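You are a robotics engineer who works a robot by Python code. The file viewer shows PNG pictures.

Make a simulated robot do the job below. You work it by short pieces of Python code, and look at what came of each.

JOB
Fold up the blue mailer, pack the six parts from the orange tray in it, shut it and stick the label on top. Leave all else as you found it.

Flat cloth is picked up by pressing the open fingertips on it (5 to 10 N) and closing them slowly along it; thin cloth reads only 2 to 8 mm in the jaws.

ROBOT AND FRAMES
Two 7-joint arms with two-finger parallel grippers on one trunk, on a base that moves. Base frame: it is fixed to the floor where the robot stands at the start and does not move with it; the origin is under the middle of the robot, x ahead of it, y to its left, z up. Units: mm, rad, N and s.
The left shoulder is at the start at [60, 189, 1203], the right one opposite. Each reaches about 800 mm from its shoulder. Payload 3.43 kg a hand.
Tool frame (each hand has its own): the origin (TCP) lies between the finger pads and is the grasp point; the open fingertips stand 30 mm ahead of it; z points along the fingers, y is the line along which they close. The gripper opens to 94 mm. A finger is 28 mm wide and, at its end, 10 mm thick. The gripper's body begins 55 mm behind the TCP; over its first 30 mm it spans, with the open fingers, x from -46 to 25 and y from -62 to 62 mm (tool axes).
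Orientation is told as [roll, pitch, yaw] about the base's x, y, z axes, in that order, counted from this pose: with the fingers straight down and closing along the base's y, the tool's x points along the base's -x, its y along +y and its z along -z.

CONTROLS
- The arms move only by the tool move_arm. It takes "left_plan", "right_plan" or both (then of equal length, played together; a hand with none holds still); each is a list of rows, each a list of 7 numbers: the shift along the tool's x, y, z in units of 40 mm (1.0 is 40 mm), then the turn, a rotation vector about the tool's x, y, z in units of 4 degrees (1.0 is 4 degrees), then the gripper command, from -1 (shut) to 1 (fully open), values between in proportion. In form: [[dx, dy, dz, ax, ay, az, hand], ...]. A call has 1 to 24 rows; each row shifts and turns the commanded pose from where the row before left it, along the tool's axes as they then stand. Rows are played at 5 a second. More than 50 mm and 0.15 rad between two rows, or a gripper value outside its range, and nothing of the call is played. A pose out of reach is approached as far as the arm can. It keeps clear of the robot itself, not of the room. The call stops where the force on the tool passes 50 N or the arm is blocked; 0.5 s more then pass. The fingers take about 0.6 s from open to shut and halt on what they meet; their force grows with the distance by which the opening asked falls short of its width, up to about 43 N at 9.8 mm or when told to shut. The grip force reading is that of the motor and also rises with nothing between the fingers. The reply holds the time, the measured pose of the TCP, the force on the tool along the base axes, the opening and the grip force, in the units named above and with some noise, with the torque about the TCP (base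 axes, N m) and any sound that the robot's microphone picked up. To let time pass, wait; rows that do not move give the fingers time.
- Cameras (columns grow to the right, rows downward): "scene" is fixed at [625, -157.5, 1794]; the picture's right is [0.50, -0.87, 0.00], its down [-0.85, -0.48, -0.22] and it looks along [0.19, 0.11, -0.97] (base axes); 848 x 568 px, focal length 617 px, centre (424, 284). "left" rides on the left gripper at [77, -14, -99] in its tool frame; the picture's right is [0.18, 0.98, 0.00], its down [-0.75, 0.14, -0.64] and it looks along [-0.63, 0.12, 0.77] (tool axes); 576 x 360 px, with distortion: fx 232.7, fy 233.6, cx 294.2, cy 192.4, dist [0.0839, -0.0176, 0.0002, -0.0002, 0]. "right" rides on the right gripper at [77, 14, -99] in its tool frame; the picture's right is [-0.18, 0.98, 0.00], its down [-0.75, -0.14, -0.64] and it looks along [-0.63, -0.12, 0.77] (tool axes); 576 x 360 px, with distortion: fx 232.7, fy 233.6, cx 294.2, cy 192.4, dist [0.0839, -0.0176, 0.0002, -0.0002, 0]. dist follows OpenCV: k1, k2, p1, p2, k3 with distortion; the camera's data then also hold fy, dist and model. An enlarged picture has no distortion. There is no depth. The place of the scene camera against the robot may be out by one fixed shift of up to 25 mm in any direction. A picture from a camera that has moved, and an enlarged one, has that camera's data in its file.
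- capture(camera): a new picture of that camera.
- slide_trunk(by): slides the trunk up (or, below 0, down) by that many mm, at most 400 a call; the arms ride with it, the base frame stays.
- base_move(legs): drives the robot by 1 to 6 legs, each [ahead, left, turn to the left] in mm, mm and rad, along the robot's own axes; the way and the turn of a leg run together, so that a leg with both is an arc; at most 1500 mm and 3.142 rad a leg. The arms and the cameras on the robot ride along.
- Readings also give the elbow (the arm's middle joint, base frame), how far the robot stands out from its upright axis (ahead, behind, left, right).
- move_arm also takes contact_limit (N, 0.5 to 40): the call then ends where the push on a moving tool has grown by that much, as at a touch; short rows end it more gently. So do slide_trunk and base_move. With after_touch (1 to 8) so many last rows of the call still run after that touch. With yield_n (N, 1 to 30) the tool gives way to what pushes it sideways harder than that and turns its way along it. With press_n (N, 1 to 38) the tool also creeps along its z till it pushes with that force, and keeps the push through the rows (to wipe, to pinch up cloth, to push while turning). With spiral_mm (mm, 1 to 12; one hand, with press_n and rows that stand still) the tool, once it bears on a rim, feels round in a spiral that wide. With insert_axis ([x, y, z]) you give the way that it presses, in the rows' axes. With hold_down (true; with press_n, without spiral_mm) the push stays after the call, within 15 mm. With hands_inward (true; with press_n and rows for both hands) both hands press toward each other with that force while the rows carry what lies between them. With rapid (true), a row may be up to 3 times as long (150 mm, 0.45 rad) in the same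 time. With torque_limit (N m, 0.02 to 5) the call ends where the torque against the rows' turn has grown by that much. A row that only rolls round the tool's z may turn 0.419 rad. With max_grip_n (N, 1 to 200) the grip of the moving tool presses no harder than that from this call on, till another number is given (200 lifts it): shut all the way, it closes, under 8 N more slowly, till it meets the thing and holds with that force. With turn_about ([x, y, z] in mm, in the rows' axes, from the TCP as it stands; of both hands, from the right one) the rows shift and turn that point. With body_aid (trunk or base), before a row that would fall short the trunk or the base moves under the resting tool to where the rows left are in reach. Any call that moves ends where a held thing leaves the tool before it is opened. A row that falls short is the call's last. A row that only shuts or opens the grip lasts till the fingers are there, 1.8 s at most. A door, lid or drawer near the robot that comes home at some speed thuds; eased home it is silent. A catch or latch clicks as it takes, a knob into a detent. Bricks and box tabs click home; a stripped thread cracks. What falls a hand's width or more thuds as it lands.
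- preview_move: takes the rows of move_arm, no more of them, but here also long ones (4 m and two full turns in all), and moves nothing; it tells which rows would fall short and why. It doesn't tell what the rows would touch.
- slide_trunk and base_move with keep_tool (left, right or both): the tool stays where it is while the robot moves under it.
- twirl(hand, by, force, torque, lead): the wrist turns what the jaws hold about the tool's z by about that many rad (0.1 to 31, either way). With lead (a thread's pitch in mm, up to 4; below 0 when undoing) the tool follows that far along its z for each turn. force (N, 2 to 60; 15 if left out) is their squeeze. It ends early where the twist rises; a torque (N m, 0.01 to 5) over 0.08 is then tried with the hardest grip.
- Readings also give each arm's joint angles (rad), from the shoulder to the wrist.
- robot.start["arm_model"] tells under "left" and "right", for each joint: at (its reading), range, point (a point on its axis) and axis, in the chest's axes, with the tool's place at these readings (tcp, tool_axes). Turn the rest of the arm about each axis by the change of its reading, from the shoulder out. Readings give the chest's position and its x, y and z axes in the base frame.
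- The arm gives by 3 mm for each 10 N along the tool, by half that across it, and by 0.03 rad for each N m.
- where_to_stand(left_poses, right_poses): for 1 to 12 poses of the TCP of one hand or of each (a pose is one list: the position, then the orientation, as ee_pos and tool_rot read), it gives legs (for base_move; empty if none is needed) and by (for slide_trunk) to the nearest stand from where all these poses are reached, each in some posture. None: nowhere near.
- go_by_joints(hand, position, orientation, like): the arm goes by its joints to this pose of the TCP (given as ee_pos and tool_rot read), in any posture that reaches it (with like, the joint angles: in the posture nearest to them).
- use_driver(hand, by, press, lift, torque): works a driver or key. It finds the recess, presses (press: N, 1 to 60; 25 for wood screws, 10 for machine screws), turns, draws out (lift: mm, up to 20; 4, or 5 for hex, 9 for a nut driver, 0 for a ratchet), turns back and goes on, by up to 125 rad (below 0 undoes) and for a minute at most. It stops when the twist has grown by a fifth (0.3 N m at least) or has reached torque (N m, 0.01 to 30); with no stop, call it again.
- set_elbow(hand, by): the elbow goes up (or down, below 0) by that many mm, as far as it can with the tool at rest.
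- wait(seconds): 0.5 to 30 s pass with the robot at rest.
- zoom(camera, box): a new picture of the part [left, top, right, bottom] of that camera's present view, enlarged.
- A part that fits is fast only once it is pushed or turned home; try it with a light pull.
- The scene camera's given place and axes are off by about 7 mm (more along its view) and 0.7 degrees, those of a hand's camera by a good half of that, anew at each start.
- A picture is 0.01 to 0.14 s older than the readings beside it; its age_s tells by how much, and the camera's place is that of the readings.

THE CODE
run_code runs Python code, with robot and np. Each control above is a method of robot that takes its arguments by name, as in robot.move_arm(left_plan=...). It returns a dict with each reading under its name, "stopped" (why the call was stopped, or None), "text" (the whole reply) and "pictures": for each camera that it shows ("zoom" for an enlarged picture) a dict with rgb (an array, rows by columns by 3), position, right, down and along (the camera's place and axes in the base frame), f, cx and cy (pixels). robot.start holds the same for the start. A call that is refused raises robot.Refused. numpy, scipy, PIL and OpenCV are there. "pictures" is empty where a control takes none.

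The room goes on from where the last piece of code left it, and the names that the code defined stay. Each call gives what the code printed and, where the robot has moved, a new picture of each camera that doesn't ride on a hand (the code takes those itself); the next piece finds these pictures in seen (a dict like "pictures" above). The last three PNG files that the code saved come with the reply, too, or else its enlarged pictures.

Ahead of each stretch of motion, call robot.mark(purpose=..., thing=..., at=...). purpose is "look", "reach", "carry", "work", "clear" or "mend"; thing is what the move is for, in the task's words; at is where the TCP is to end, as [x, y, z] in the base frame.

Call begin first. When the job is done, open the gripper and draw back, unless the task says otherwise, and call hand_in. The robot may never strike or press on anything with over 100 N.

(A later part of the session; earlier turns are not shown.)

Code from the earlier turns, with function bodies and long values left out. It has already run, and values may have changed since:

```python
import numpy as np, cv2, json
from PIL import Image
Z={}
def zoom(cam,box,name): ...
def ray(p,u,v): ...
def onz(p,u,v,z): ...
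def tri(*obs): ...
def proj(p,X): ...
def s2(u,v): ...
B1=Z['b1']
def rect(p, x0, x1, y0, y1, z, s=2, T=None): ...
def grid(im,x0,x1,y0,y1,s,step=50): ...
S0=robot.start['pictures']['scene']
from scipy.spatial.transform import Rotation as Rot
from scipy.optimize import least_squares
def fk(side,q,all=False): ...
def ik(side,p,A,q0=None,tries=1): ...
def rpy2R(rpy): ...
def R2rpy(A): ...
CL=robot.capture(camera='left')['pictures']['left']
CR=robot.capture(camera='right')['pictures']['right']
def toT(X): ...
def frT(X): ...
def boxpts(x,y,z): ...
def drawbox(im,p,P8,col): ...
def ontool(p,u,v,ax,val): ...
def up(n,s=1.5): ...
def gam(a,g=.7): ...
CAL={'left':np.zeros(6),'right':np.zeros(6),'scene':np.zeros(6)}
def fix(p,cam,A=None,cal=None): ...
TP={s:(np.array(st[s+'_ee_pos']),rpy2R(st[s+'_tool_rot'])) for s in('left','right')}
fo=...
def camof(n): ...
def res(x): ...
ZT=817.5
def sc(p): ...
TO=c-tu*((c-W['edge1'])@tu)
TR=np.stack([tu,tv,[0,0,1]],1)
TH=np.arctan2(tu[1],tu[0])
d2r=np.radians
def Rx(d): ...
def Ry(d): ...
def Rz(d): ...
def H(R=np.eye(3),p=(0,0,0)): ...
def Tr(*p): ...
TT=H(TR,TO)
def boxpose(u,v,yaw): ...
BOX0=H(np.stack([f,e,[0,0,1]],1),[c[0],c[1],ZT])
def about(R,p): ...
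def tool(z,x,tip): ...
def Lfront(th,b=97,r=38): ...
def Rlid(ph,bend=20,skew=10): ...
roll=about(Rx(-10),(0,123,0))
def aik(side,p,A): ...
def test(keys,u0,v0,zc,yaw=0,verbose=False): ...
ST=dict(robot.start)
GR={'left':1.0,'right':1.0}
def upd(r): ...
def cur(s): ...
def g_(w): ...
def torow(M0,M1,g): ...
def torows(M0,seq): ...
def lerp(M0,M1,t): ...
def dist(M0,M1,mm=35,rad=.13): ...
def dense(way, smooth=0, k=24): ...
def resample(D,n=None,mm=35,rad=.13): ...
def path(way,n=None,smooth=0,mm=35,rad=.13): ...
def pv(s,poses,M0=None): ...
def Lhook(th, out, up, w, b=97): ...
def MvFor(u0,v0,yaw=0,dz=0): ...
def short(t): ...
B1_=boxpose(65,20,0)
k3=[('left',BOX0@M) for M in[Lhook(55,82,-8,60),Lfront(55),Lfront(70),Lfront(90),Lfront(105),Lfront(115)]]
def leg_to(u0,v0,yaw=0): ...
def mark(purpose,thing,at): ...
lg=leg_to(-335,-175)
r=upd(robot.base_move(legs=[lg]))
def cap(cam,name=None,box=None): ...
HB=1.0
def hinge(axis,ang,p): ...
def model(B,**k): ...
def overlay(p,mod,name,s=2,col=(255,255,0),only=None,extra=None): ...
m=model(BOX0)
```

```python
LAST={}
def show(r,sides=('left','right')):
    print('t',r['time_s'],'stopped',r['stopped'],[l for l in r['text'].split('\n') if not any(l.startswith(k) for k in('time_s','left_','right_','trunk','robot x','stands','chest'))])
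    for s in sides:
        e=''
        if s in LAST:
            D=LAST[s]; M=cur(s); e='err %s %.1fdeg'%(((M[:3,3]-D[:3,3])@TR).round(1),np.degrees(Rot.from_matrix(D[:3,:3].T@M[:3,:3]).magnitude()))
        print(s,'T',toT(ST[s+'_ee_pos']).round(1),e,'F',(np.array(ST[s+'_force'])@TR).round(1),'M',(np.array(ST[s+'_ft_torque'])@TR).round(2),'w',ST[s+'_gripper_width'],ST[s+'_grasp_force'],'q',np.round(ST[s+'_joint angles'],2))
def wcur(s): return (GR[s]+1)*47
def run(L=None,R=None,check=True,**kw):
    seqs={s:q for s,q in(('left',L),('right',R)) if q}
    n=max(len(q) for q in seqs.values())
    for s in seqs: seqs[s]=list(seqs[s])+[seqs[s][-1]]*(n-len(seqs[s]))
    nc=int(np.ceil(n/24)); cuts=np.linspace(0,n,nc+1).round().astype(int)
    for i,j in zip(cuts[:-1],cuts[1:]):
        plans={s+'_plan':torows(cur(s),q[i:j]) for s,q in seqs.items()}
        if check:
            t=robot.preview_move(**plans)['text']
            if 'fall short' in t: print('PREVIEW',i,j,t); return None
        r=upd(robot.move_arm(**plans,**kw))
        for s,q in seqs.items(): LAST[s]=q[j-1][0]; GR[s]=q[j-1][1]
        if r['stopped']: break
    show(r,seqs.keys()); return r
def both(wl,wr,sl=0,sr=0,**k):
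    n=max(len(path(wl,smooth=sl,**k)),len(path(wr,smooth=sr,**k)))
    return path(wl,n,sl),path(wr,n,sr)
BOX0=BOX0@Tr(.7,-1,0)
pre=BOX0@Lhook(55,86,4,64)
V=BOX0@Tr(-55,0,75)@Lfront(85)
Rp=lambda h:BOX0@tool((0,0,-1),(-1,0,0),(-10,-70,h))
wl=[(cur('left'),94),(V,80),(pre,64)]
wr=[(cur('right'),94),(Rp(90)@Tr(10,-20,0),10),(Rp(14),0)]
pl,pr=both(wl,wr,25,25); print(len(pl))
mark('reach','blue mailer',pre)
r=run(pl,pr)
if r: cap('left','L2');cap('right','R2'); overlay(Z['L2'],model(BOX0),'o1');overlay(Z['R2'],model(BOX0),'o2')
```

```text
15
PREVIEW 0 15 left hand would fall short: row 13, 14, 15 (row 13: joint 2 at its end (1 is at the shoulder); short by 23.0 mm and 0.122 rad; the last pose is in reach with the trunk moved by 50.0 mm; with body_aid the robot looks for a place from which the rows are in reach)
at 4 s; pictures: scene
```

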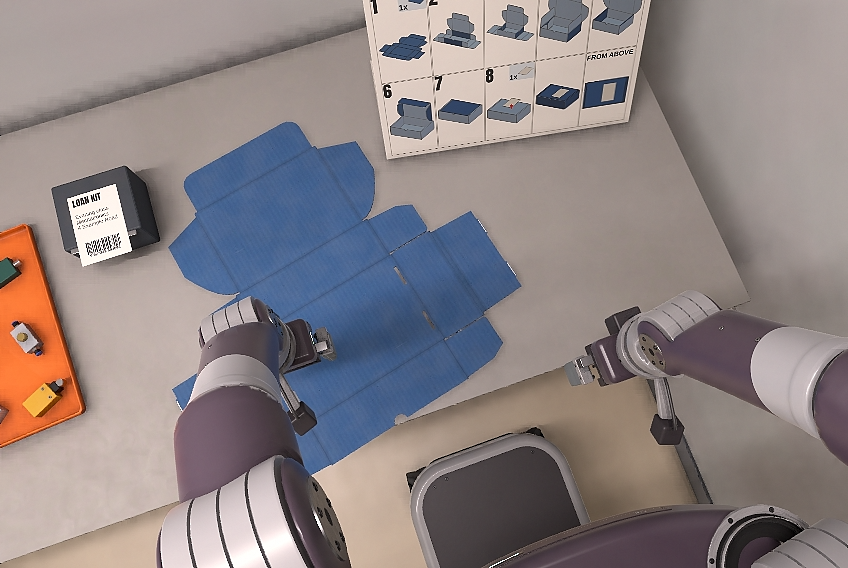

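```python
for da,dh,th in((-55,75,85),(-60,40,90),(-50,20,80),(-40,10,75),(-70,0,90),(-30,0,70)):
    V=BOX0@Tr(da,0,dh)@Lfront(th)
    pl=path([(cur('left'),94),(V,80),(pre,64)],15,25)
    print(da,dh,th,short(pv('left',[M for M,g in pl]+[BOX0@M for M in[Lhook(55,80,-13,64),Lhook(55,62,-13,64),Lfront(55),Lfront(65),Lfront(75),Lfront(85),Lfront(95),Lfront(105),Lfront(112)]])))
def chest():
    return H(np.array(ST['chest axes']).T,ST['chest position'])
def sols(s,M,dz=0):
    N=np.linalg.inv(Tr(0,0,dz)@chest())@M; return aik(s,N[:3,3],N[:3,:3])
Q,mg=sols('left',pre); print(Q[np.abs(Q[:,4])<1.5][::3].round(2))
```

```text
-55 75 85 left hand would fall short: row 13, 14, 15, 16, 17, 18, 19, 20 (row 13: joint 2 at its end (1 is at the shoulder); short by 23.0 mm and 0.122 rad
-60 40 90 every row is in reach
-50 20 80 every row is in reach
-40 10 75 left hand would fall short: row 12, 13, 14, 15, 16, 17, 18, 19 (row 12: joint 3 at its end (1 is at the shoulder); short by 7.0 mm and 0.052 rad
-70 0 90 every row is in reach
-30 0 70 left hand would fall short: row 11, 13, 14, 15, 16, 17, 18, 19 (row 11: joint 3 at its end (1 is at the shoulder); short by 3.0 mm and 0.035 rad
[[ 0.09  0.08  1.63  1.67  0.1  -0.84 -1.53]
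 [ 0.09  0.21  1.5   1.74  0.1  -0.92 -1.52]
 [ 0.09  0.34  1.36  1.82  0.09 -0.99 -1.51]
 [ 0.09  0.47  1.22  1.91  0.09 -1.07 -1.5 ]
 [ 0.09  0.6   1.07  2.01  0.08 -1.14 -1.5 ]
 [ 0.09  0.74  0.9   2.11  0.08 -1.22 -1.49]
 [ 0.09  0.88  0.71  2.23  0.08 -1.29 -1.48]
 [ 0.09  1.05  0.48  2.37  0.08 -1.37 -1.48]
 [ 0.09  1.26  0.15  2.56  0.08 -1.44 -1.47]]
at 4 s; pictures: scene
```

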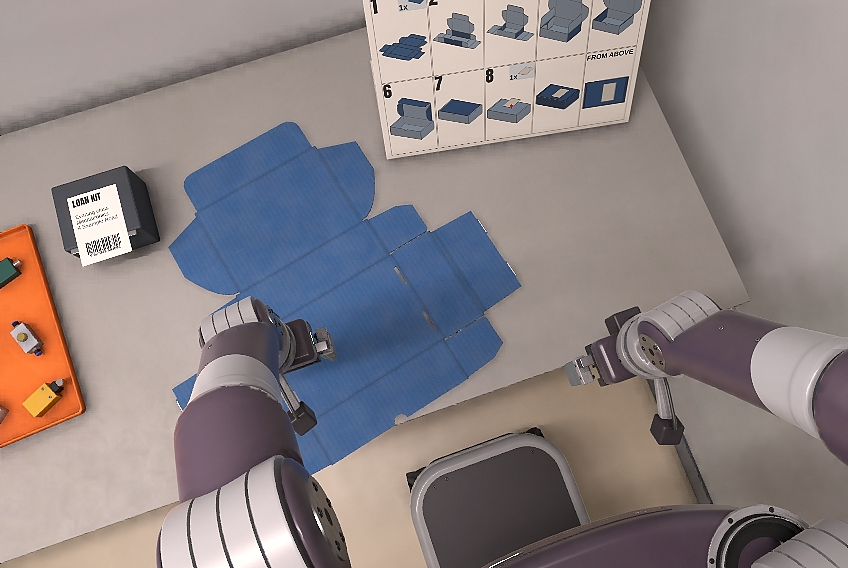

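```python
V=BOX0@Tr(-60,0,40)@Lfront(90)
wl=[(cur('left'),94),(V,80),(pre,64)]
pl=path(wl,15,25); pr=path(wr,15,25)
mark('reach','blue mailer',pre)
r=run(pl,pr)
if r: cap('left','L2');cap('right','R2'); overlay(Z['L2'],model(BOX0),'o1');overlay(Z['R2'],model(BOX0),'o2')
```

```text
PREVIEW 0 15 left hand would fall short: row 13, 14, 15 (row 13: joint 2, 3 at its end (1 is at the shoulder); short by 12.0 mm and 0.122 rad; the last pose is in reach with the trunk moved by 50.0 mm; with body_aid the robot looks for a place from which the rows are in reach)
at 4 s; pictures: scene
```

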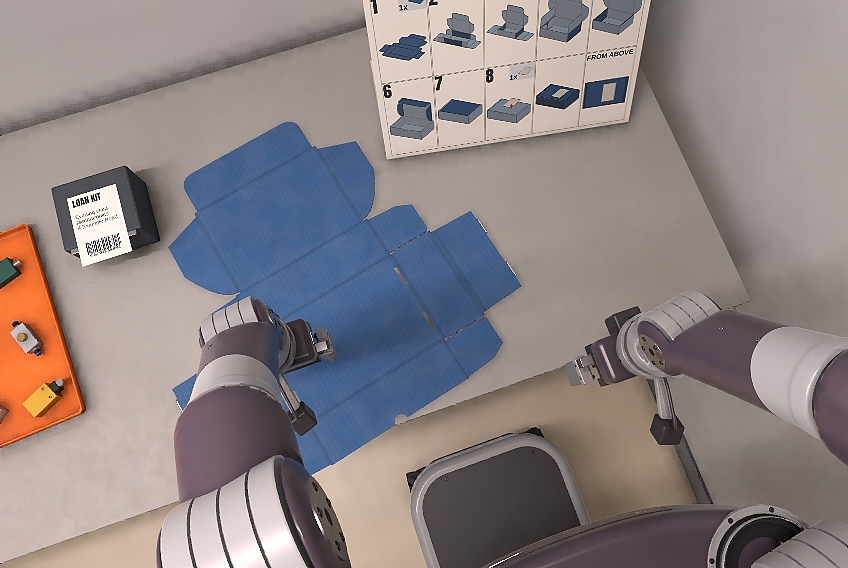

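```python
def pv2(L=None,R=None):
    plans={s+'_plan':torows(cur(s),q) for s,q in(('left',L),('right',R)) if q}
    return robot.preview_move(**plans)['text']
for da,dh,th,sm in((-60,40,90,0),(-60,40,90,8),(-70,0,90,8),(-70,0,90,25),(-50,20,80,8),(-90,0,90,8),(-90,-20,90,25),(-110,0,90,15)):
    V=BOX0@Tr(da,0,dh)@Lfront(th)
    pl=path([(cur('left'),94),(V,80),(pre,64)],17,sm); pr=path(wr,17,25)
    ex=[(BOX0@M,0) for M in[Lhook(55,62,-13,64),Lfront(55),Lfront(65),Lfront(75),Lfront(85),Lfront(95),Lfront(110)]]
    print(da,dh,th,sm,short(pv2(pl+ex,pr+[pr[-1]]*7)),'|',short(pv2(pl+ex)))
```

```text
-60 40 90 0 every row is in reach | every row is in reach
-60 40 90 8 every row is in reach | every row is in reach
-70 0 90 8 every row is in reach | every row is in reach
-70 0 90 25 every row is in reach | every row is in reach
-50 20 80 8 left hand would fall short: row 15, 16, 17, 18, 19, 20 (row 15: joint 2, 3, 5 at its end (1 is at the shoulder); short by 10.0 mm and 0.105 rad | left hand would fall short: row 15, 16, 17, 18, 19, 20 (row 15: joint 2, 3, 5 at its end (1 is at the shoulder); short by 10.0 mm and 0.105 rad
-90 0 90 8 left hand would fall short: row 15, 16, 17, 18, 19, 20, 23, 24 (row 15: joint 3, 5 at its end (1 is at the shoulder); short by 5.0 mm and 0.122 rad | left hand would fall short: row 15, 16, 17, 18, 19, 20, 23, 24 (row 15: joint 3, 5 at its end (1 is at the shoulder); short by 5.0 mm and 0.122 rad
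-90 -20 90 25 every row is in reach | every row is in reach
-110 0 90 15 left hand would fall short: row 14, 15, 16, 17, 18, 19, 20 (row 14: joint 3 at its end (1 is at the shoulder); short by 7.0 mm and 0.122 rad | left hand would fall short: row 14, 15, 16, 17, 18, 19, 20 (row 14: joint 3 at its end (1 is at the shoulder); short by 7.0 mm and 0.122 rad
at 4 s; pictures: scene
```

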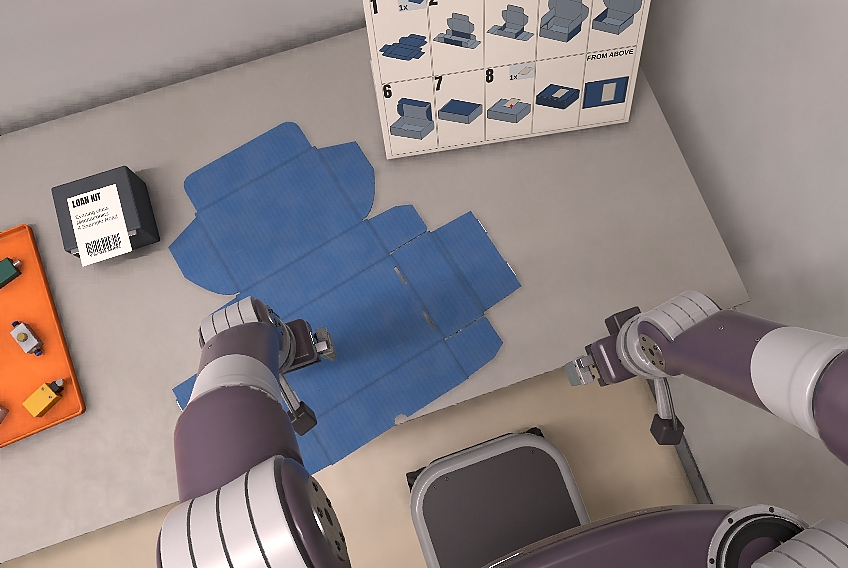

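```python
def FK(s,q):
    t,A=fk(s,q); U,_,Vt=np.linalg.svd(A); return chest()@H(U@Vt,t)
def qcur(s): return np.array(ST[s+'_joint angles'])
def jway(s,qs,M1,w0,w1,M0=None,n=40,late5=False):
    # poses along a joint-space path through qs, ending exactly at M1
    M0=cur(s) if M0 is None else M0
    qs=np.array(qs); out=[]
    from scipy.special import comb
    def q(t):
        k=len(qs)-1; v=sum(comb(k,i)*t**i*(1-t)**(k-i)*qs[i] for i in range(k+1))
        if late5: v[4]=qs[0][4]+(qs[-1][4]-qs[0][4])*np.clip((t-.7)/.3,0,1)
        return v
    F0,F1=FK(s,q(0)),FK(s,q(1))
    for t in np.linspace(0,1,n+1):
        F=FK(s,q(t)); dp=(M0[:3,3]-F0[:3,3])*(1-t)+(M1[:3,3]-F1[:3,3])*t
        rv=Rot.from_matrix(M0[:3,:3]@F0[:3,:3].T).as_rotvec()*(1-t)+Rot.from_matrix(M1[:3,:3]@F1[:3,:3].T).as_rotvec()*t
        out.append((H(Rot.from_rotvec(rv).as_matrix()@F[:3,:3],F[:3,3]+dp),w0+(w1-w0)*t))
    return out
def near(s,M,q):
    Q,mg=sols(s,M); return Q[np.argmin(((Q-q)**2).sum(1)-0*mg)]
q1=near('left',pre,[.09,.6,1.07,2.0,.08,-1.14,-1.5])
D=jway('left',[qcur('left'),q1],pre,94,64,late5=True)
pl=resample(D,15); pr=path(wr,15,25)
print([ (np.linalg.inv(BOX0)@M@[0,0,30,1])[:3].round() for M,g in pl][::2],len(resample(D)))
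print(pv2(pl+ex,pr+[pr[-1]]*7)); print(pv2(pl,pr))
```

```text
[array([-19.,  79., 132.]), array([-26.,  77.,  97.]), array([-38.,  76.,  68.]), array([-54.,  76.,  45.]), array([-72.,  76.,  28.]), array([-94.,  77.,  19.]), array([-118.,   86.,   17.]), array([-142.,   97.,   23.])] 12
every row is in reach
every row is in reach
at 4 s; pictures: scene
```

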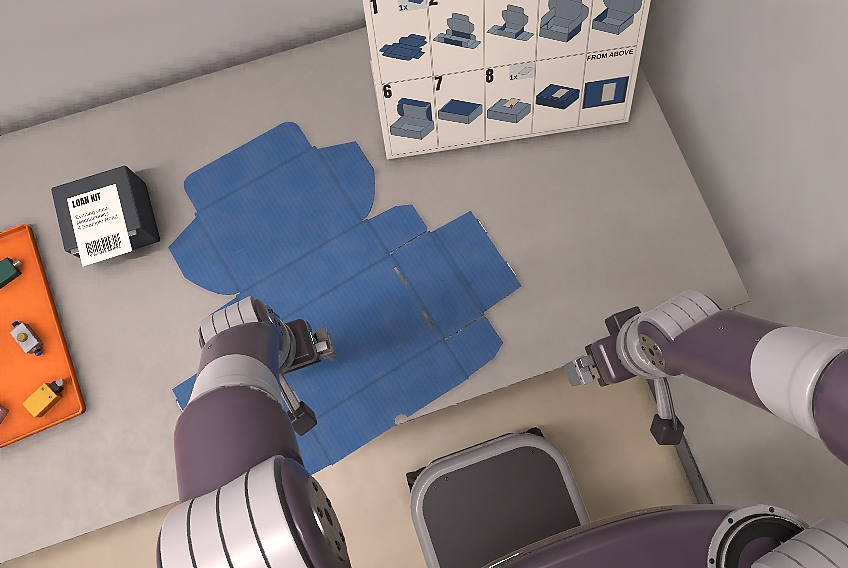

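```python
def surf(x,y,z,st=5):
    g=[np.linspace(a,b,max(2,int(np.ceil(abs(b-a)/st))+1)) for a,b in(x,y,z)]
    G=np.stack(np.meshgrid(*g,indexing='ij'),-1); mk=np.ones(G.shape[:3],bool); mk[1:-1,1:-1,1:-1]=False
    return G[mk]
def cyl(r,z0,z1,st=8):
    th=np.linspace(0,2*np.pi,32,endpoint=False); return np.array([[r*np.cos(t),r*np.sin(t),z] for z in np.arange(z0,z1+1,st) for t in th])
def hand(s,w):
    cy=14 if s=='right' else -14; h=w/2; o={}
    for sg,n in((1,'f+'),(-1,'f-')):
        o[n]=np.vstack([surf((-14,14),(sg*h,sg*(h+10)),(-3,30),3),surf((-14,14),(sg*h,sg*(h+14)),(-47,-3),4),surf((-15,15),(sg*h,sg*(h+15)),(-62,-47))])
    o['body']=np.vstack([surf((-25,25),(-48,48),(-72,-55)),surf((-25,25),(-42,42),(-120,-72),7),surf((-47,-25),(-14,14),(-112,-70),7)])
    o['cam']=np.vstack([surf((62,105),(cy-18,cy+18),(-125,-88),8),surf((35,80),(-5,15),(-140,-120),8)])
    o['wrist']=cyl(44,-245,-120)
    return o
from matplotlib.path import Path as MP
def pdist(Pts,poly):
    o=poly[0]; n=np.cross(poly[1]-o,poly[-1]-o); 
    n=sum(np.cross(poly[i]-o,poly[i+1]-o) for i in range(1,len(poly)-1)); n=n/np.linalg.norm(n)
    e1=(poly[1]-o)/np.linalg.norm(poly[1]-o); e2=np.cross(n,e1); E=np.stack([e1,e2],1)
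    p2=(Pts-o)@E; q=(poly-o)@E; dn=np.abs((Pts-o)@n); ins=MP(q).contains_points(p2)
    de=np.full(len(Pts),1e9)
    for a,b in zip(q,np.roll(q,-1,0)):
        t=np.clip((p2-a)@(b-a)/((b-a)@(b-a)),0,1); de=np.minimum(de,np.linalg.norm(p2-a-t[:,None]*(b-a),axis=1))
    return np.where(ins,dn,np.hypot(dn,de)).min()
from scipy.spatial import cKDTree
def hpts(s,M,w): return {k:v@M[:3,:3].T+M[:3,3] for k,v in hand(s,w).items()}
def clear(s,M,w,mod=None,other=None,lim=12):
    out={}
    hp=hpts(s,M,w); tree=cKDTree(np.vstack(list(hpts(*other).values()))) if other else None
    for k,Pt in hp.items():
        T=toT(Pt); d=np.where(T[:,0]>0,T[:,2],np.hypot(T[:,0],np.maximum(T[:,2],0))).min()
        if d<lim: out[k+'/table']=round(float(d),1)
        for n,poly in(mod or{}).items():
            if n.startswith('slot'): continue
            d=pdist(Pt,poly)
            if d<lim: out[k+'/'+n]=round(float(d),1)
        if tree is not None:
            d=tree.query(Pt)[0].min()
            if d<lim+20: out[k+'/hand']=round(float(d),1)
    return out
def checkseq(s,seq,mod=None,other=None,lim=12):
    for i,(M,g) in enumerate(seq):
        o=other[i] if isinstance(other,list) else other
        c_=clear(s,M,(g+1)*47,mod[i] if isinstance(mod,list) else mod,o,lim)
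        if c_: print(s,i,c_)
qm=near('left',Tr(0,0,90)@BOX0@Lhook(70,86,4,64),(qcur('left')+q1)/2); 
D=jway('left',[qcur('left'),qm,q1],pre,94,64,late5=True)
pl=resample(D,15)
print([ (np.linalg.inv(BOX0)@M@[0,0,30,1])[:3].round() for M,g in pl][::2],len(resample(D)))
checkseq('left',pl,model(BOX0),[('right',M,(g+1)*47) for M,g in pr],lim=20); checkseq('right',pr,model(BOX0))
print(pv2(pl+ex,pr+[pr[-1]]*7)); print(pv2(pl,pr))
```

```text
Traceback (most recent call last):
  File "code27", line 16, in <module>
    from matplotlib.path import Path as MP
ModuleNotFoundError: No module named 'matplotlib'
at 4 s; pictures: none, as the robot has not moved
```

```python
def pdist(Pts,poly):
    o=poly[0]
    n=sum(np.cross(poly[i]-o,poly[i+1]-o) for i in range(1,len(poly)-1)); n=n/np.linalg.norm(n)
    e1=(poly[1]-o)/np.linalg.norm(poly[1]-o); e2=np.cross(n,e1); E=np.stack([e1,e2],1)
    p2=(Pts-o)@E; q=(poly-o)@E; dn=np.abs((Pts-o)@n); ins=np.zeros(len(Pts),bool)
    de=np.full(len(Pts),1e9)
    for a,b in zip(q,np.roll(q,-1,0)):
        t=np.clip((p2-a)@(b-a)/((b-a)@(b-a)),0,1); de=np.minimum(de,np.linalg.norm(p2-a-t[:,None]*(b-a),axis=1))
        if abs(b[1]-a[1])>1e-9: ins^=((a[1]>p2[:,1])!=(b[1]>p2[:,1]))&(p2[:,0]<a[0]+(p2[:,1]-a[1])*(b[0]-a[0])/(b[1]-a[1]))
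    return np.where(ins,dn,np.hypot(dn,de)).min()
from scipy.spatial import cKDTree
def hpts(s,M,w): return {k:v@M[:3,:3].T+M[:3,3] for k,v in hand(s,w).items()}
def clear(s,M,w,mod=None,other=None,lim=12):
    out={}
    hp=hpts(s,M,w); tree=cKDTree(np.vstack(list(hpts(*other).values()))) if other else None
    for k,Pt in hp.items():
        T=toT(Pt); d=np.where(T[:,0]>0,T[:,2],np.hypot(T[:,0],np.maximum(T[:,2],0))).min()
        if d<lim: out[k+'/table']=round(float(d),1)
        lo,hi=Pt.min(0)-lim,Pt.max(0)+lim
        for n,poly in(mod or{}).items():
            if n.startswith('slot') or (poly.max(0)<lo).any() or (poly.min(0)>hi).any(): continue
            d=pdist(Pt,poly)
            if d<lim: out[k+'/'+n]=round(float(d),1)
        if tree is not None:
            d=tree.query(Pt)[0].min()
            if d<lim+20: out[k+'/hand']=round(float(d),1)
    return out
def checkseq(s,seq,mod=None,other=None,lim=12):
    for i,(M,g) in enumerate(seq):
        o=other[i] if isinstance(other,list) else other
        c_=clear(s,M,(g+1)*47,mod[i] if isinstance(mod,list) else mod,o,lim)
        if c_: print(s,i,c_)
qm=near('left',Tr(0,0,90)@BOX0@Lhook(70,86,4,64),(qcur('left')+q1)/2); 
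D=jway('left',[qcur('left'),qm,q1],pre,94,64,late5=True)
pl=resample(D,15)
print([ (np.linalg.inv(BOX0)@M@[0,0,30,1])[:3].round() for M,g in pl][::2],len(resample(D)))
checkseq('left',pl,model(BOX0),[('right',M,(g+1)*47) for M,g in pr],lim=20); checkseq('right',pr,model(BOX0))
print(pv2(pl+ex,pr+[pr[-1]]*7)); print(pv2(pl,pr))
```

```text
[array([-24.,  80., 144.]), array([-37.,  81., 129.]), array([-52.,  81., 114.]), array([-67.,  82.,  99.]), array([-83.,  82.,  85.]), array([-99.,  82.,  71.]), array([-117.,   81.,   54.]), array([-142.,   97.,   23.])] 13
left 14 {'f-/front': 15.1}
every row is in reach
every row is in reach
at 4 s; pictures: scene
```

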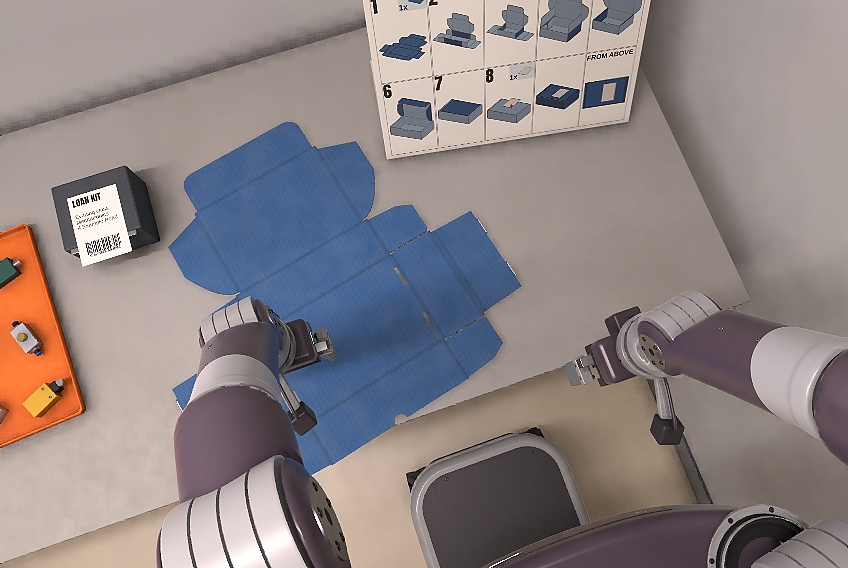

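```python
mark('reach','blue mailer',pre)
r=run(pl,pr)
if r: cap('left','L2');cap('right','R2'); overlay(Z['L2'],model(BOX0),'o1');overlay(Z['R2'],model(BOX0),'o2'); print(ST['chest position'])
```

```text
t 9.0 stopped None ["left joints allow a turn about the tool's z of: [1.396, -4.538]", "right joints allow a turn about the tool's z of: [2.618, -3.316]"]
left T [-22.9  57.3  50.6] err [ 0.7 -0.2  2.7] 0.5deg F [0.1 0.2 0.7] M [-0.03  0.    0.01] w 63.5 0.1 q [ 0.09  0.46  1.2   1.94  0.09 -1.06 -1.5 ]
right T [157.6 -72.3  46.5] err [-2.3 -1.   2.5] 0.2deg F [-0.2 -0.3 -0.5] M [0.04 0.02 0.01] w 0.0 33.6 q [-0.58  1.16  0.33  0.91  0.    0.74  0.36]
[509.4, -478.1, 1202.3]
at 9 s; pictures: scene, R2.png, o1.png, o2.png
```

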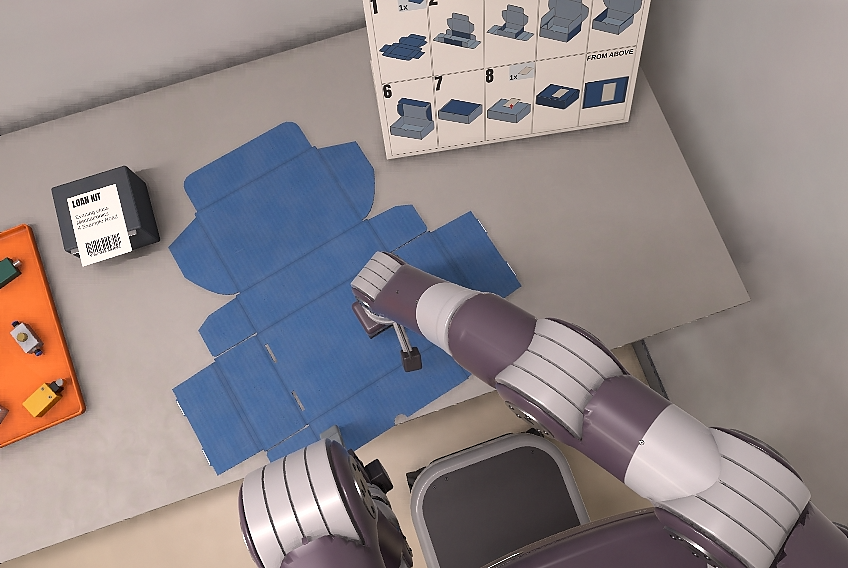

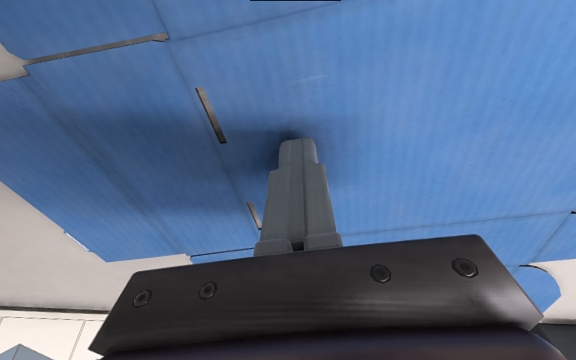

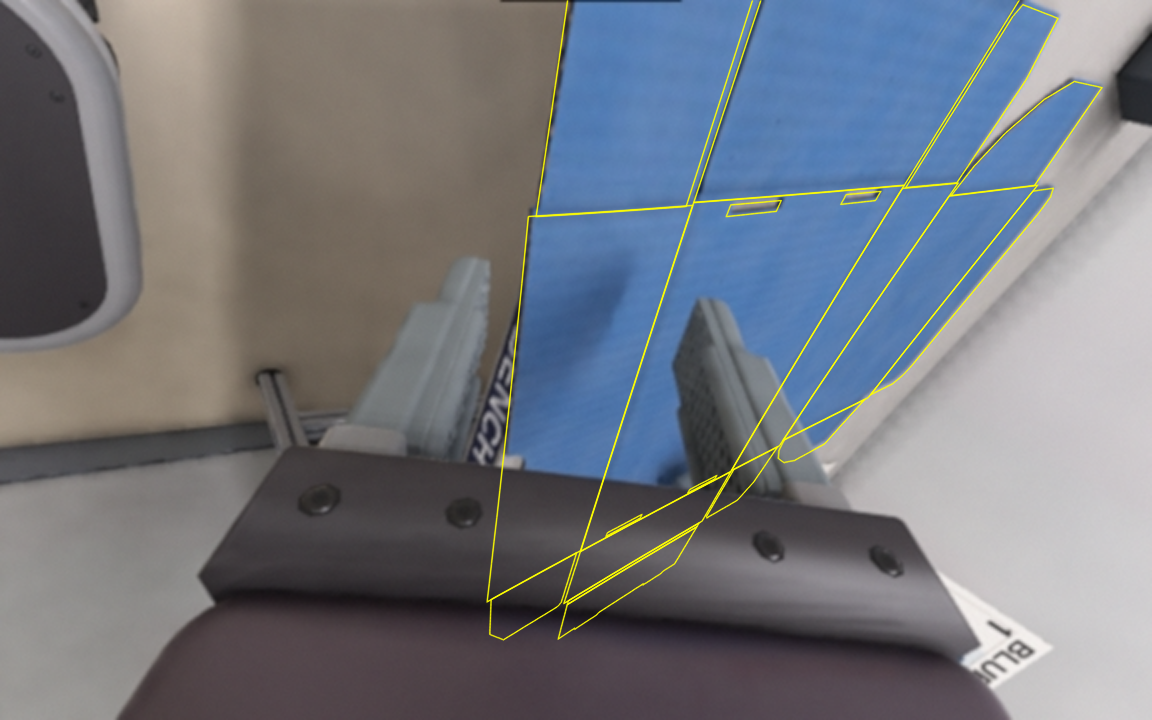

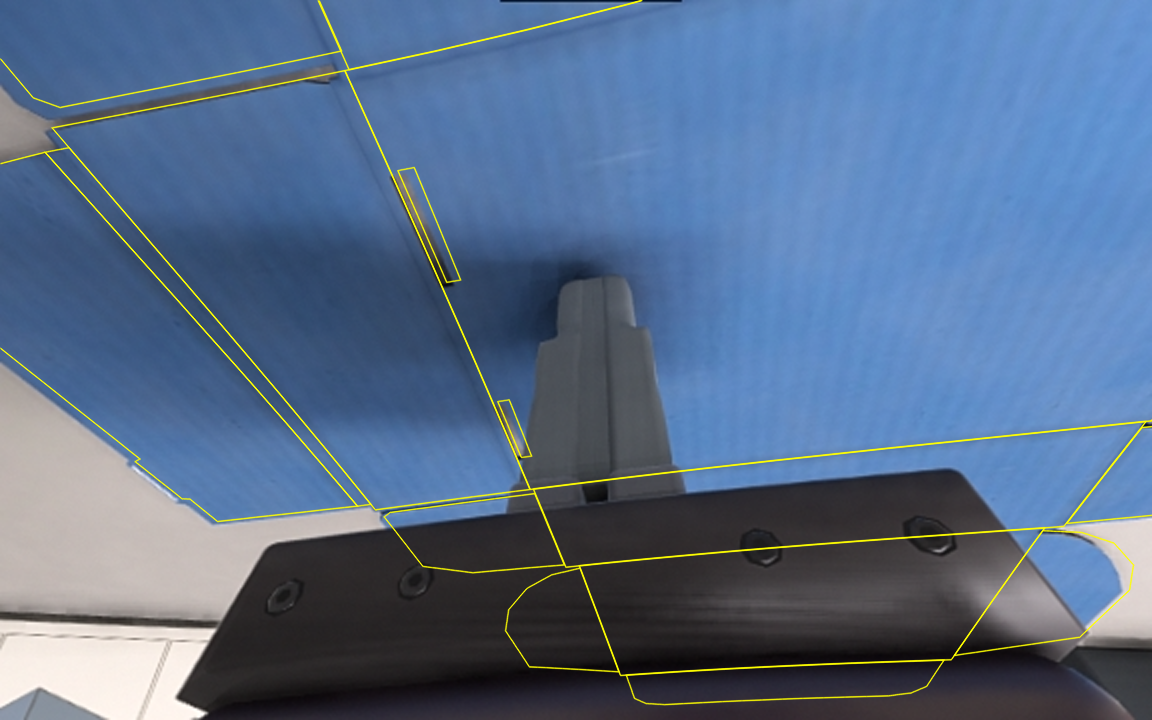

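```python
mark('work','blue mailer',Rp(2))
r=upd(robot.move_arm(right_plan=[[0,0,.2,0,0,0,-1]]+[[0,0,0,0,0,0,-1]]*4,press_n=8,hold_down=True)); LAST['right']=Rp(2); show(r)
print(ST['right_ee_pos'][2]-30)
```

```text
t 10.2 stopped None ["right joints allow a turn about the tool's z of: [2.618, -3.316]"]
left T [-23.   57.   50.5] err [ 0.6 -0.5  2.6] 0.5deg F [ 0.9 -0.1 -1. ] M [0.01 0.01 0.02] w 63.5 0.0 q [ 0.09  0.46  1.2   1.93  0.09 -1.06 -1.5 ]
right T [159.  -71.8  36. ] err [-0.9 -0.6  4. ] 0.2deg F [-1.1 -1.9  7.3] M [-0.06  0.07  0.  ] w 0.0 33.6 q [-0.58  1.2   0.32  0.87  0.    0.74  0.36]
823.5
at 10 s; pictures: scene
```

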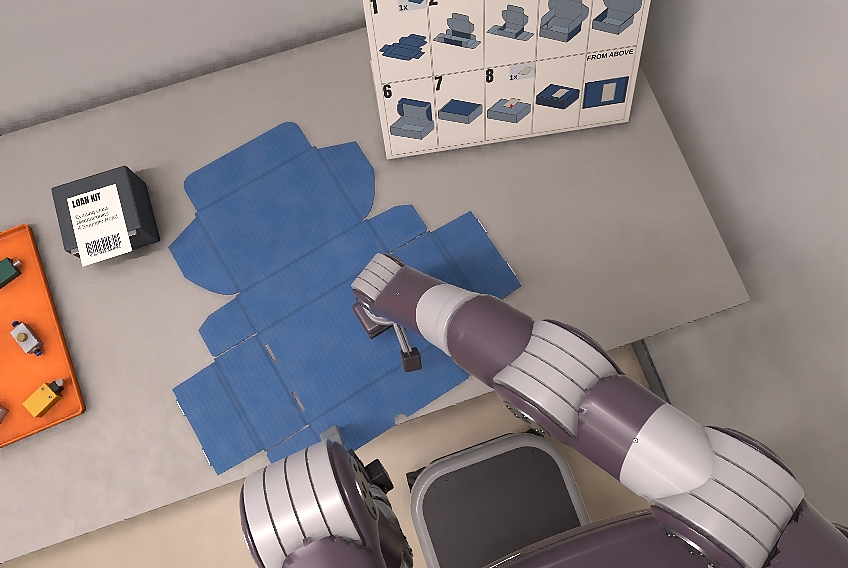

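```python
from scipy.ndimage import map_coordinates, gaussian_filter
def blue(rgb):
    a=rgb.astype(float); return (a[...,2]-a[...,0])/(a.sum(-1)+30)
def outline(B):
    m=model(B); E=[]
    def seg(n,i,j): E.append((m[n][i],m[n][j],m[n].mean(0)))
    for n in 'LR':
        for i,j in((0,1),(1,2),(5,6),(9,10),(10,11)): seg('in'+n,i,j)
        for e in('earF','earB'):
            for i,j in((2,3),(3,4),(4,5)): seg(e+n,i,j)
        for i,j in((4,5),(5,6)): seg('wing'+n,i,j)
    seg('front',1,2)
    return E
def edgeobs(p,E,rng=5,step=6):
    b=gaussian_filter(blue(p['rgb']),.6); out=[]; Hh,Ww=b.shape
    for k,(A_,B_,C_) in enumerate(E):
        n=max(2,int(np.linalg.norm(B_-A_)/step))
        for t in np.linspace(.12,.88,n):
            X=A_+(B_-A_)*t; d=X-p['position']
            if d@p['along']<.5*np.linalg.norm(d): continue
            u0,u1,uc=proj(p,[X,X+(B_-A_)*.01,X+(C_-X)*.02]); tg=(u1-u0)/np.linalg.norm(u1-u0); nn=np.array([-tg[1],tg[0]])
            if nn@(uc-u0)>0: nn=-nn
            if not(8<u0[0]<Ww-8 and 8<u0[1]<Hh-8): continue
            s=np.linspace(-rng,rng,8*rng+1); v=map_coordinates(b,[u0[1]+s*nn[1],u0[0]+s*nn[0]],order=1)
            if v[0]<.15 or v[-1]>.03: continue
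            th=(v[0]+v[-1])/2; i=np.argmax(v<th); ss=s[i-1]+(s[i]-s[i-1])*(v[i-1]-th)/(v[i-1]-v[i])
            out.append((k,t,u0+ss*nn,nn))
    return out
def fitbox(pics,B):
    O=[(p,edgeobs(p,outline(B))) for p in pics]
    def Bx(x): return B@H(Rz(x[3]),x[:3])
    def res(x):
        E=outline(Bx(x)); r=[]
        for p,o in O:
            X=np.array([E[k][0]+(E[k][1]-E[k][0])*t for k,t,u,n in o]); r+=list(((proj(p,X)-np.array([q[2] for q in o]))*np.array([q[3] for q in o])).sum(1))
        return np.array(r)
    s=least_squares(res,np.zeros(4),loss='soft_l1',f_scale=.4); return s.x.round(2),[len(o) for p,o in O],np.median(np.abs(s.fun)).round(2)
CLf=fix(CL,'left',TP['left'][1]); CRf=fix(CR,'right',TP['right'][1])
for n,ps in dict(L0=[CLf],L1=[Z['L1']],L2=[Z['L2']],Lall=[CLf,Z['L1'],Z['L2']],R0=[CRf],R1=[Z['R1']],R2=[Z['R2']],Rall=[CRf,Z['R1'],Z['R2']],S=[sc(S0)]).items(): print(n,fitbox(ps,BOX0))
```

```text
L0 (array([-1.19,  1.96,  1.13, -0.08]), [102], np.float64(0.12))
L1 (array([ 1.06, -1.6 , -0.49,  0.08]), [63], np.float64(0.18))
L2 (array([ 2.5 ,  0.85, -1.63,  0.09]), [59], np.float64(0.25))
Lall (array([0.08, 0.44, 0.12, 0.11]), [102, 63, 59], np.float64(0.7))
R0 (array([-3.62,  2.03,  2.01,  0.1 ]), [74], np.float64(0.29))
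R1 (array([-1.92, -2.63, -0.85, -0.12]), [67], np.float64(0.1))
R2 (array([ 1.13, -3.36,  0.26,  0.01]), [31], np.float64(0.17))
Rall (array([-2.36, -1.75,  0.27, -0.14]), [74, 67, 31], np.float64(0.5))
S (array([0.04, 1.72, 1.11, 0.08]), [227], np.float64(0.19))
at 10 s; pictures: none, as the robot has not moved
```

```python
p=cap('right','R3',(100,0,400,190)); overlay(p,model(BOX0),'o1'); overlay(p,model(BOX0@Tr(0,0,4)),'o2')
p2=cap('right','R3f'); print(fitbox([p2],BOX0))
print(proj(p,np.array([[14,-10,30],[14,10,30]])@cur('right')[:3,:3].T+cur('right')[:3,3])*2)
```

```text
(array([ 0.58, -3.88, -0.19,  0.07]), [31], np.float64(0.09))
[[701.64  533.764]
 [836.64  510.901]]
at 10 s; pictures: o1.png, o2.png, R3f.png
```

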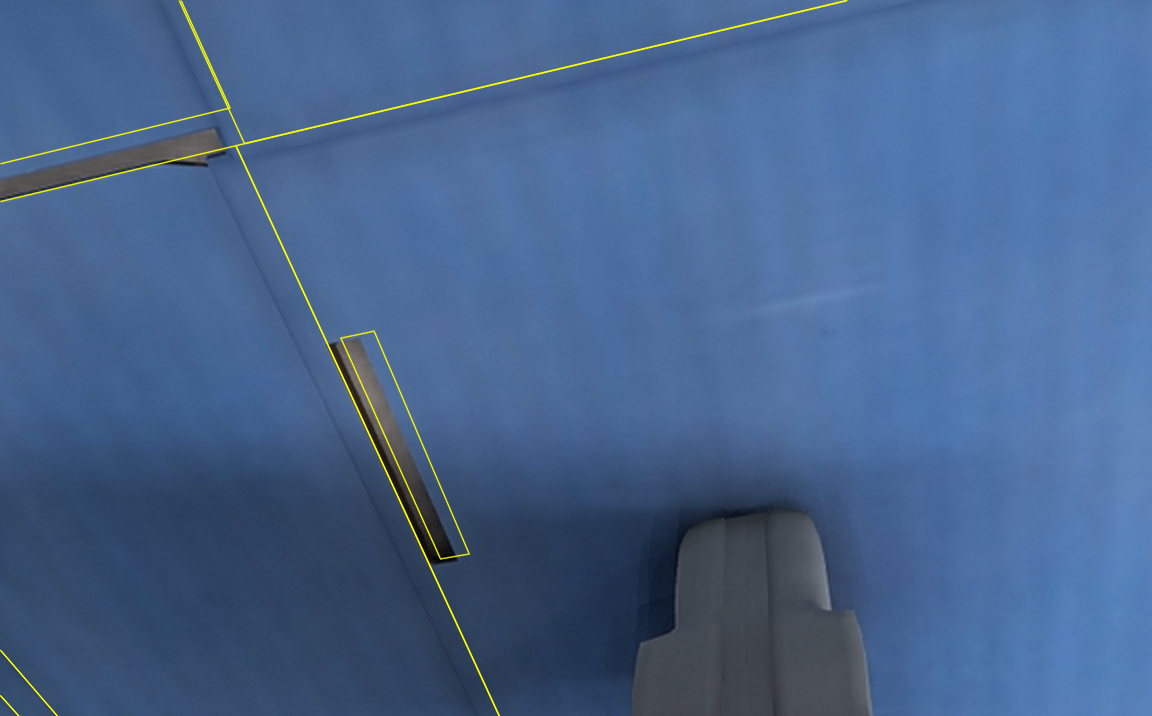

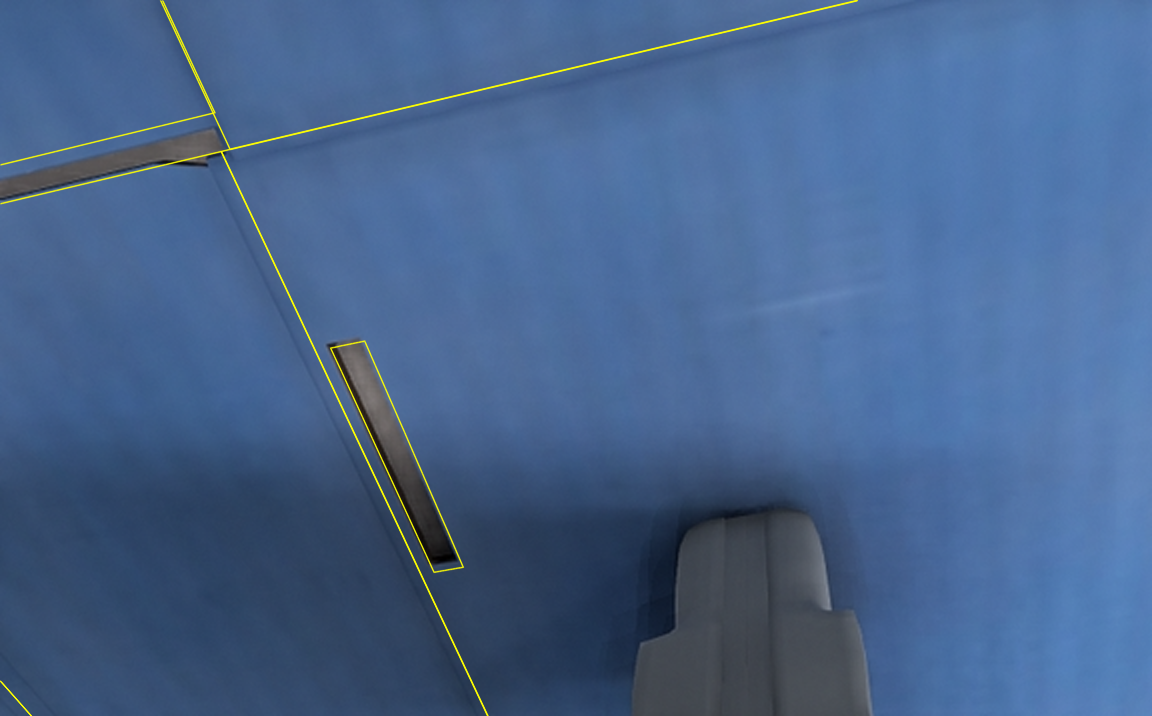

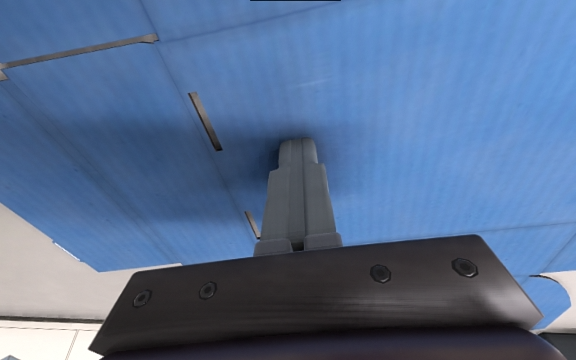

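```python
def unfix(p,cam,A,cal=None):
    cal=CAL[cam] if cal is None else cal
    q=dict(p); Rr=cv2.Rodrigues(A@cal[3:])[0]; q['position']=p['position']-A@cal[:3]
    for k in('right','down','along'): q[k]=Rr.T@p[k]
    return q
def toolR(p,cam):
    # tool axes from the camera's nominal axes
    p0={'left':CL,'right':CR}[cam]; A0=TP[cam][1]
    C0=np.stack([p0[k] for k in('right','down','along')],1); C=np.stack([p[k] for k in('right','down','along')],1)
    U,_,Vt=np.linalg.svd(C@np.linalg.inv(C0)@A0); return U@Vt
views=[]
for cam,p in(('left',CLf),('left',Z['L1']),('left',Z['L2']),('right',CRf),('right',Z['R1']),('right',Z['R2']),('right',Z['R3f']),('scene',sc(S0)),('scene',sc(Z['b1'])),('scene',sc(Z['b2'])),('scene',sc(Z['b3']))):
    A=toolR(p,cam) if cam!='scene' else np.eye(3)
    views.append((cam,A,unfix(p,cam,A),edgeobs(p,outline(BOX0),rng=5 if p['f']<700 else 10)))
R3raw=unfix(Z['R3'],'right',cur('right')[:3,:3]); MR3=cur('right')
def res(x):
    cal={'left':x[:6],'right':x[6:12],'scene':x[12:18]}; r=[]
    B=BOX0@H(Rz(x[21]),x[18:21])@np.diag([1+x[22],1+x[22],1,1]); E=outline(B); fx,fy,fz=x[23:26]
    for j,(cam,A,p,o) in enumerate(views):
        q=fix(p,cam,A,cal[cam]); dv=x[26+3*j:29+3*j]; q['position']=q['position']+dv
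        X=np.array([E[k][0]+(E[k][1]-E[k][0])*t for k,t,u,n in o])
        r+=list(((proj(q,X)-np.array([q_[2] for q_ in o]))*np.array([q_[3] for q_ in o])).sum(1)/(.6 if p['f']<700 else 1.5))
        r+=list(dv/(.8 if cam!='scene' else .01))
    for n,(s,a,b) in fo.items():
        cm=camof(n); tp,A=TP[cm]
        r+=list((proj(fix(Z[n],cm,A,cal[cm]),np.array([[fx,fy*s,fz],[-fx,fy*s,fz]])@A.T+tp)-np.array([a,b])).ravel()/4)
    q=fix(R3raw,'right',MR3[:3,:3],cal['right'])
    r+=list((proj(q,MR3[:3,:3]@[fx,0,fz]+MR3[:3,3])[0]-[373,257])/1.5)
    # slot and corner in R3
    q['position']=q['position']+x[26+18:29+18]
    for uv,ab in(((346,341),(-60,-119.4)),((445,562),(-26.3,-119.4)),((212,162),(-82.5,-123.8))):
        r+=list((proj(q,(B@[*ab,1.9,1])[:3])[0]-np.array(uv)/2)/3)
    r+=[(ZT+1.9+x[20]-(853.5+x[26+20]-fz))/1.]
    r+=list(x[:3]/3)+list(x[3:6]/.005)+list(x[6:9]/3)+list(x[9:12]/.005)+list(x[12:15]/10)+list(x[15:18]/.008)+[(fx-14)/1,(fy-47)/3,(fz-30)/2]
    return np.array(r)
x0=np.r_[CAL['left'],CAL['right'],CAL['scene'],np.zeros(5),14,47,30,np.zeros(3*len(views))]
sol2=least_squares(res,x0,x_scale='jac',loss='soft_l1',f_scale=2); print(sol2.x[:26].round(4),sol2.cost); print(sol2.x[26:].reshape(-1,3).round(1)); print(sol2.fun[-46:].round(1))
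```

```text
[ 4.231 -2.078 -2.303 -0.003 -0.002  0.001  1.72  -5.188  3.111  0.    -0.007  0.    12.908 -8.258  6.394 -0.007 -0.001  0.002 -0.471 -0.007  3.103 -0.056
  0.008 14.193 48.301 28.762] 198.3532950952849
[[ 1.   1.1 -0. ]
 [-1.3 -0.2  1.4]
 [ 1.1 -1.3  0.5]
 [ 0.2 -0.1 -1.2]
 [ 0.4  0.2  0.4]
 [-0.7 -0.  -0.7]
 [-0.7  0.3 -0.3]
 [-0.  -0.  -0. ]
 [ 0.   0.   0. ]
 [ 0.   0.   0. ]
 [-0.   0.   0. ]]
[-1.8 -0.8 -0.8 -0.1 -0.6 -0.7 -0.6 -0.1 -0.3 -0.3  0.2 -0.6 -0.4 -0.9 -0.6 -0.3  6.5  3.1 -0.8 -0.  -0.7 -0.   0.8 -1.7 -1.9  1.4 -0.7 -0.8 -0.6 -0.5  0.2
  0.6 -1.7  1.   0.1 -1.4  0.1  1.3 -0.8  0.6 -0.9 -0.1  0.2  0.2  0.4 -0.6]
at 10 s; pictures: none, as the robot has not moved
```

```python
def res2(x):
    r=res(x[:-1]); n=len(r); i=n-3-18-1-6-2
    cal=x[6:12]; fx,fy,fz=x[23:26]; q=fix(R3raw,'right',MR3[:3,:3],cal)
    # free sideways shift of the open right fingers
    k=i-16
    for nme in('rf1','rf2'):
        s,a,b=fo[nme]; tp,A=TP['right']
        r[k:k+4]=(proj(fix(Z[nme],'right',A,cal),np.array([[fx,fy*s+x[-1],fz],[-fx,fy*s+x[-1],fz]])@A.T+tp)-np.array([a,b])).ravel()/4; k+=4
    return r
sol3=least_squares(res2,np.r_[sol2.x,0],x_scale='jac',loss='soft_l1',f_scale=2); print(sol3.x[:26].round(4),sol3.x[-1],sol3.cost); print(sol3.x[26:-1].reshape(-1,3).round(1)); print(sol3.fun[-46:].round(1))
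```

```text
[ 3.909 -1.898 -1.327 -0.003 -0.002  0.002  1.353 -2.398  3.841  0.001 -0.007  0.002 11.851 -6.814  2.421 -0.007 -0.001  0.001 -0.381  1.447  3.028 -0.096
  0.004 14.119 48.057 29.041] 3.1122333262419706 187.18038937069483
[[ 0.9  0.9 -0.2]
 [-2.1  0.4  1.2]
 [ 0.4 -0.4  0.6]
 [ 0.3 -0.9 -1.5]
 [ 0.1  0.3  0.3]
 [-0.2 -0.2 -0.5]
 [-0.2 -0.  -0.1]
 [-0.  -0.  -0. ]
 [ 0.   0.   0. ]
 [ 0.   0.   0. ]
 [-0.   0.   0. ]]
[-0.8 -0.9  0.1 -0.2  0.1 -0.9  0.1 -0.3 -0.4 -0.1  0.1 -0.4 -0.6 -0.9 -0.8 -0.2  0.5  4.1 -1.1  0.2 -0.9  0.1  0.5 -1.4 -2.   1.3 -0.6 -0.4 -0.7 -0.5  0.3
  0.5 -0.8  1.3  0.2 -1.3  0.3  1.2 -0.7  0.2 -0.9 -0.1  0.1  0.1  0.4 -0.5]
at 10 s; pictures: none, as the robot has not moved
```

```python
CAL['left']=sol3.x[:6];CAL['right']=sol3.x[6:12];CAL['scene']=sol3.x[12:18]
BOX0=BOX0@H(Rz(sol3.x[21]),sol3.x[18:21]); ZT=BOX0[2,3]; TO[2]=ZT
TO[:2]=toT(np.zeros(3))[:2]*0+TO[:2]; TT=H(TR,TO); print(ZT,toT(BOX0[:3,3]))
e1=onz(sc(B1),143,567,ZT);e2=onz(sc(Z['b2']),847,445,ZT); print(toT(e1),toT(e2))
hk=[(Lhook(55,80,-10,64),64),(Lhook(55,71,-14,64),64),(Lhook(55,62,-13,64),64),(Lhook(55,61.5,-6,60),60),(Lhook(55,60.7,0,56),56),(Lhook(55,57.5,11,47),47),(Lhook(55,52,22.4,36),36),(Lhook(57,39,28,22),22)]
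hk+=[(Lfront(62),12),(Lfront(69),8)]+[(Lfront(t),7) for t in(76,83,90,97,104,110,110)]
pl=[(BOX0@M,g_(w)) for M,w in hk]
checkseq('left',pl,None,('right',cur('right'),0),lim=8)
print(pv2(pl))
```

```text
820.5282373494542 [153.05    0.508   0.   ]
[  0.243 286.89    0.   ] [  -1.596 -371.702    0.   ]
left 2 {'f-/table': 6.4}
left 3 {'f-/table': 5.9}
left 4 {'f-/table': 5.3}
every row is in reach
at 10 s; pictures: scene
```

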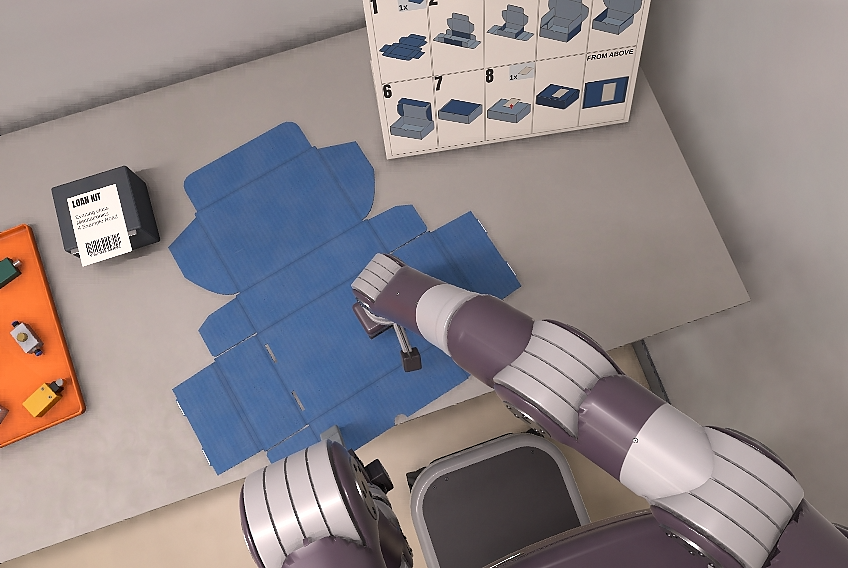

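```python
mark('work','blue mailer front wall',pl[8][0])
r=run(pl[:9]); show(r,['right'])
cap('left','L4');overlay(Z['L4'],model(BOX0,front=58),'o1'); cap('scene','S4',(220,280,540,500))
```

```text
t 12.4 stopped None ["left joints allow a turn about the tool's z of: [1.396, -4.538]"]
left T [17.8 69.9 60.9] err [-2.   0.7 -0.2] 0.5deg F [-4.8  2.4 -2.2] M [ 0.11  0.11 -0.03] w 12.8 2.3 q [ 0.14  0.42  1.01  1.94  0.06 -0.71 -1.55]
t 12.4 stopped None ["left joints allow a turn about the tool's z of: [1.396, -4.538]"]
right T [161.4 -70.3  33.4] err [1.6 0.9 4.4] 0.7deg F [5.3 0.3 5.8] M [ 0.02 -0.02  0.05] w 0.0 32.8 q [-0.58  1.19  0.32  0.88  0.    0.73  0.36]
at 12 s; pictures: scene, L4.png, o1.png, S4.png
```

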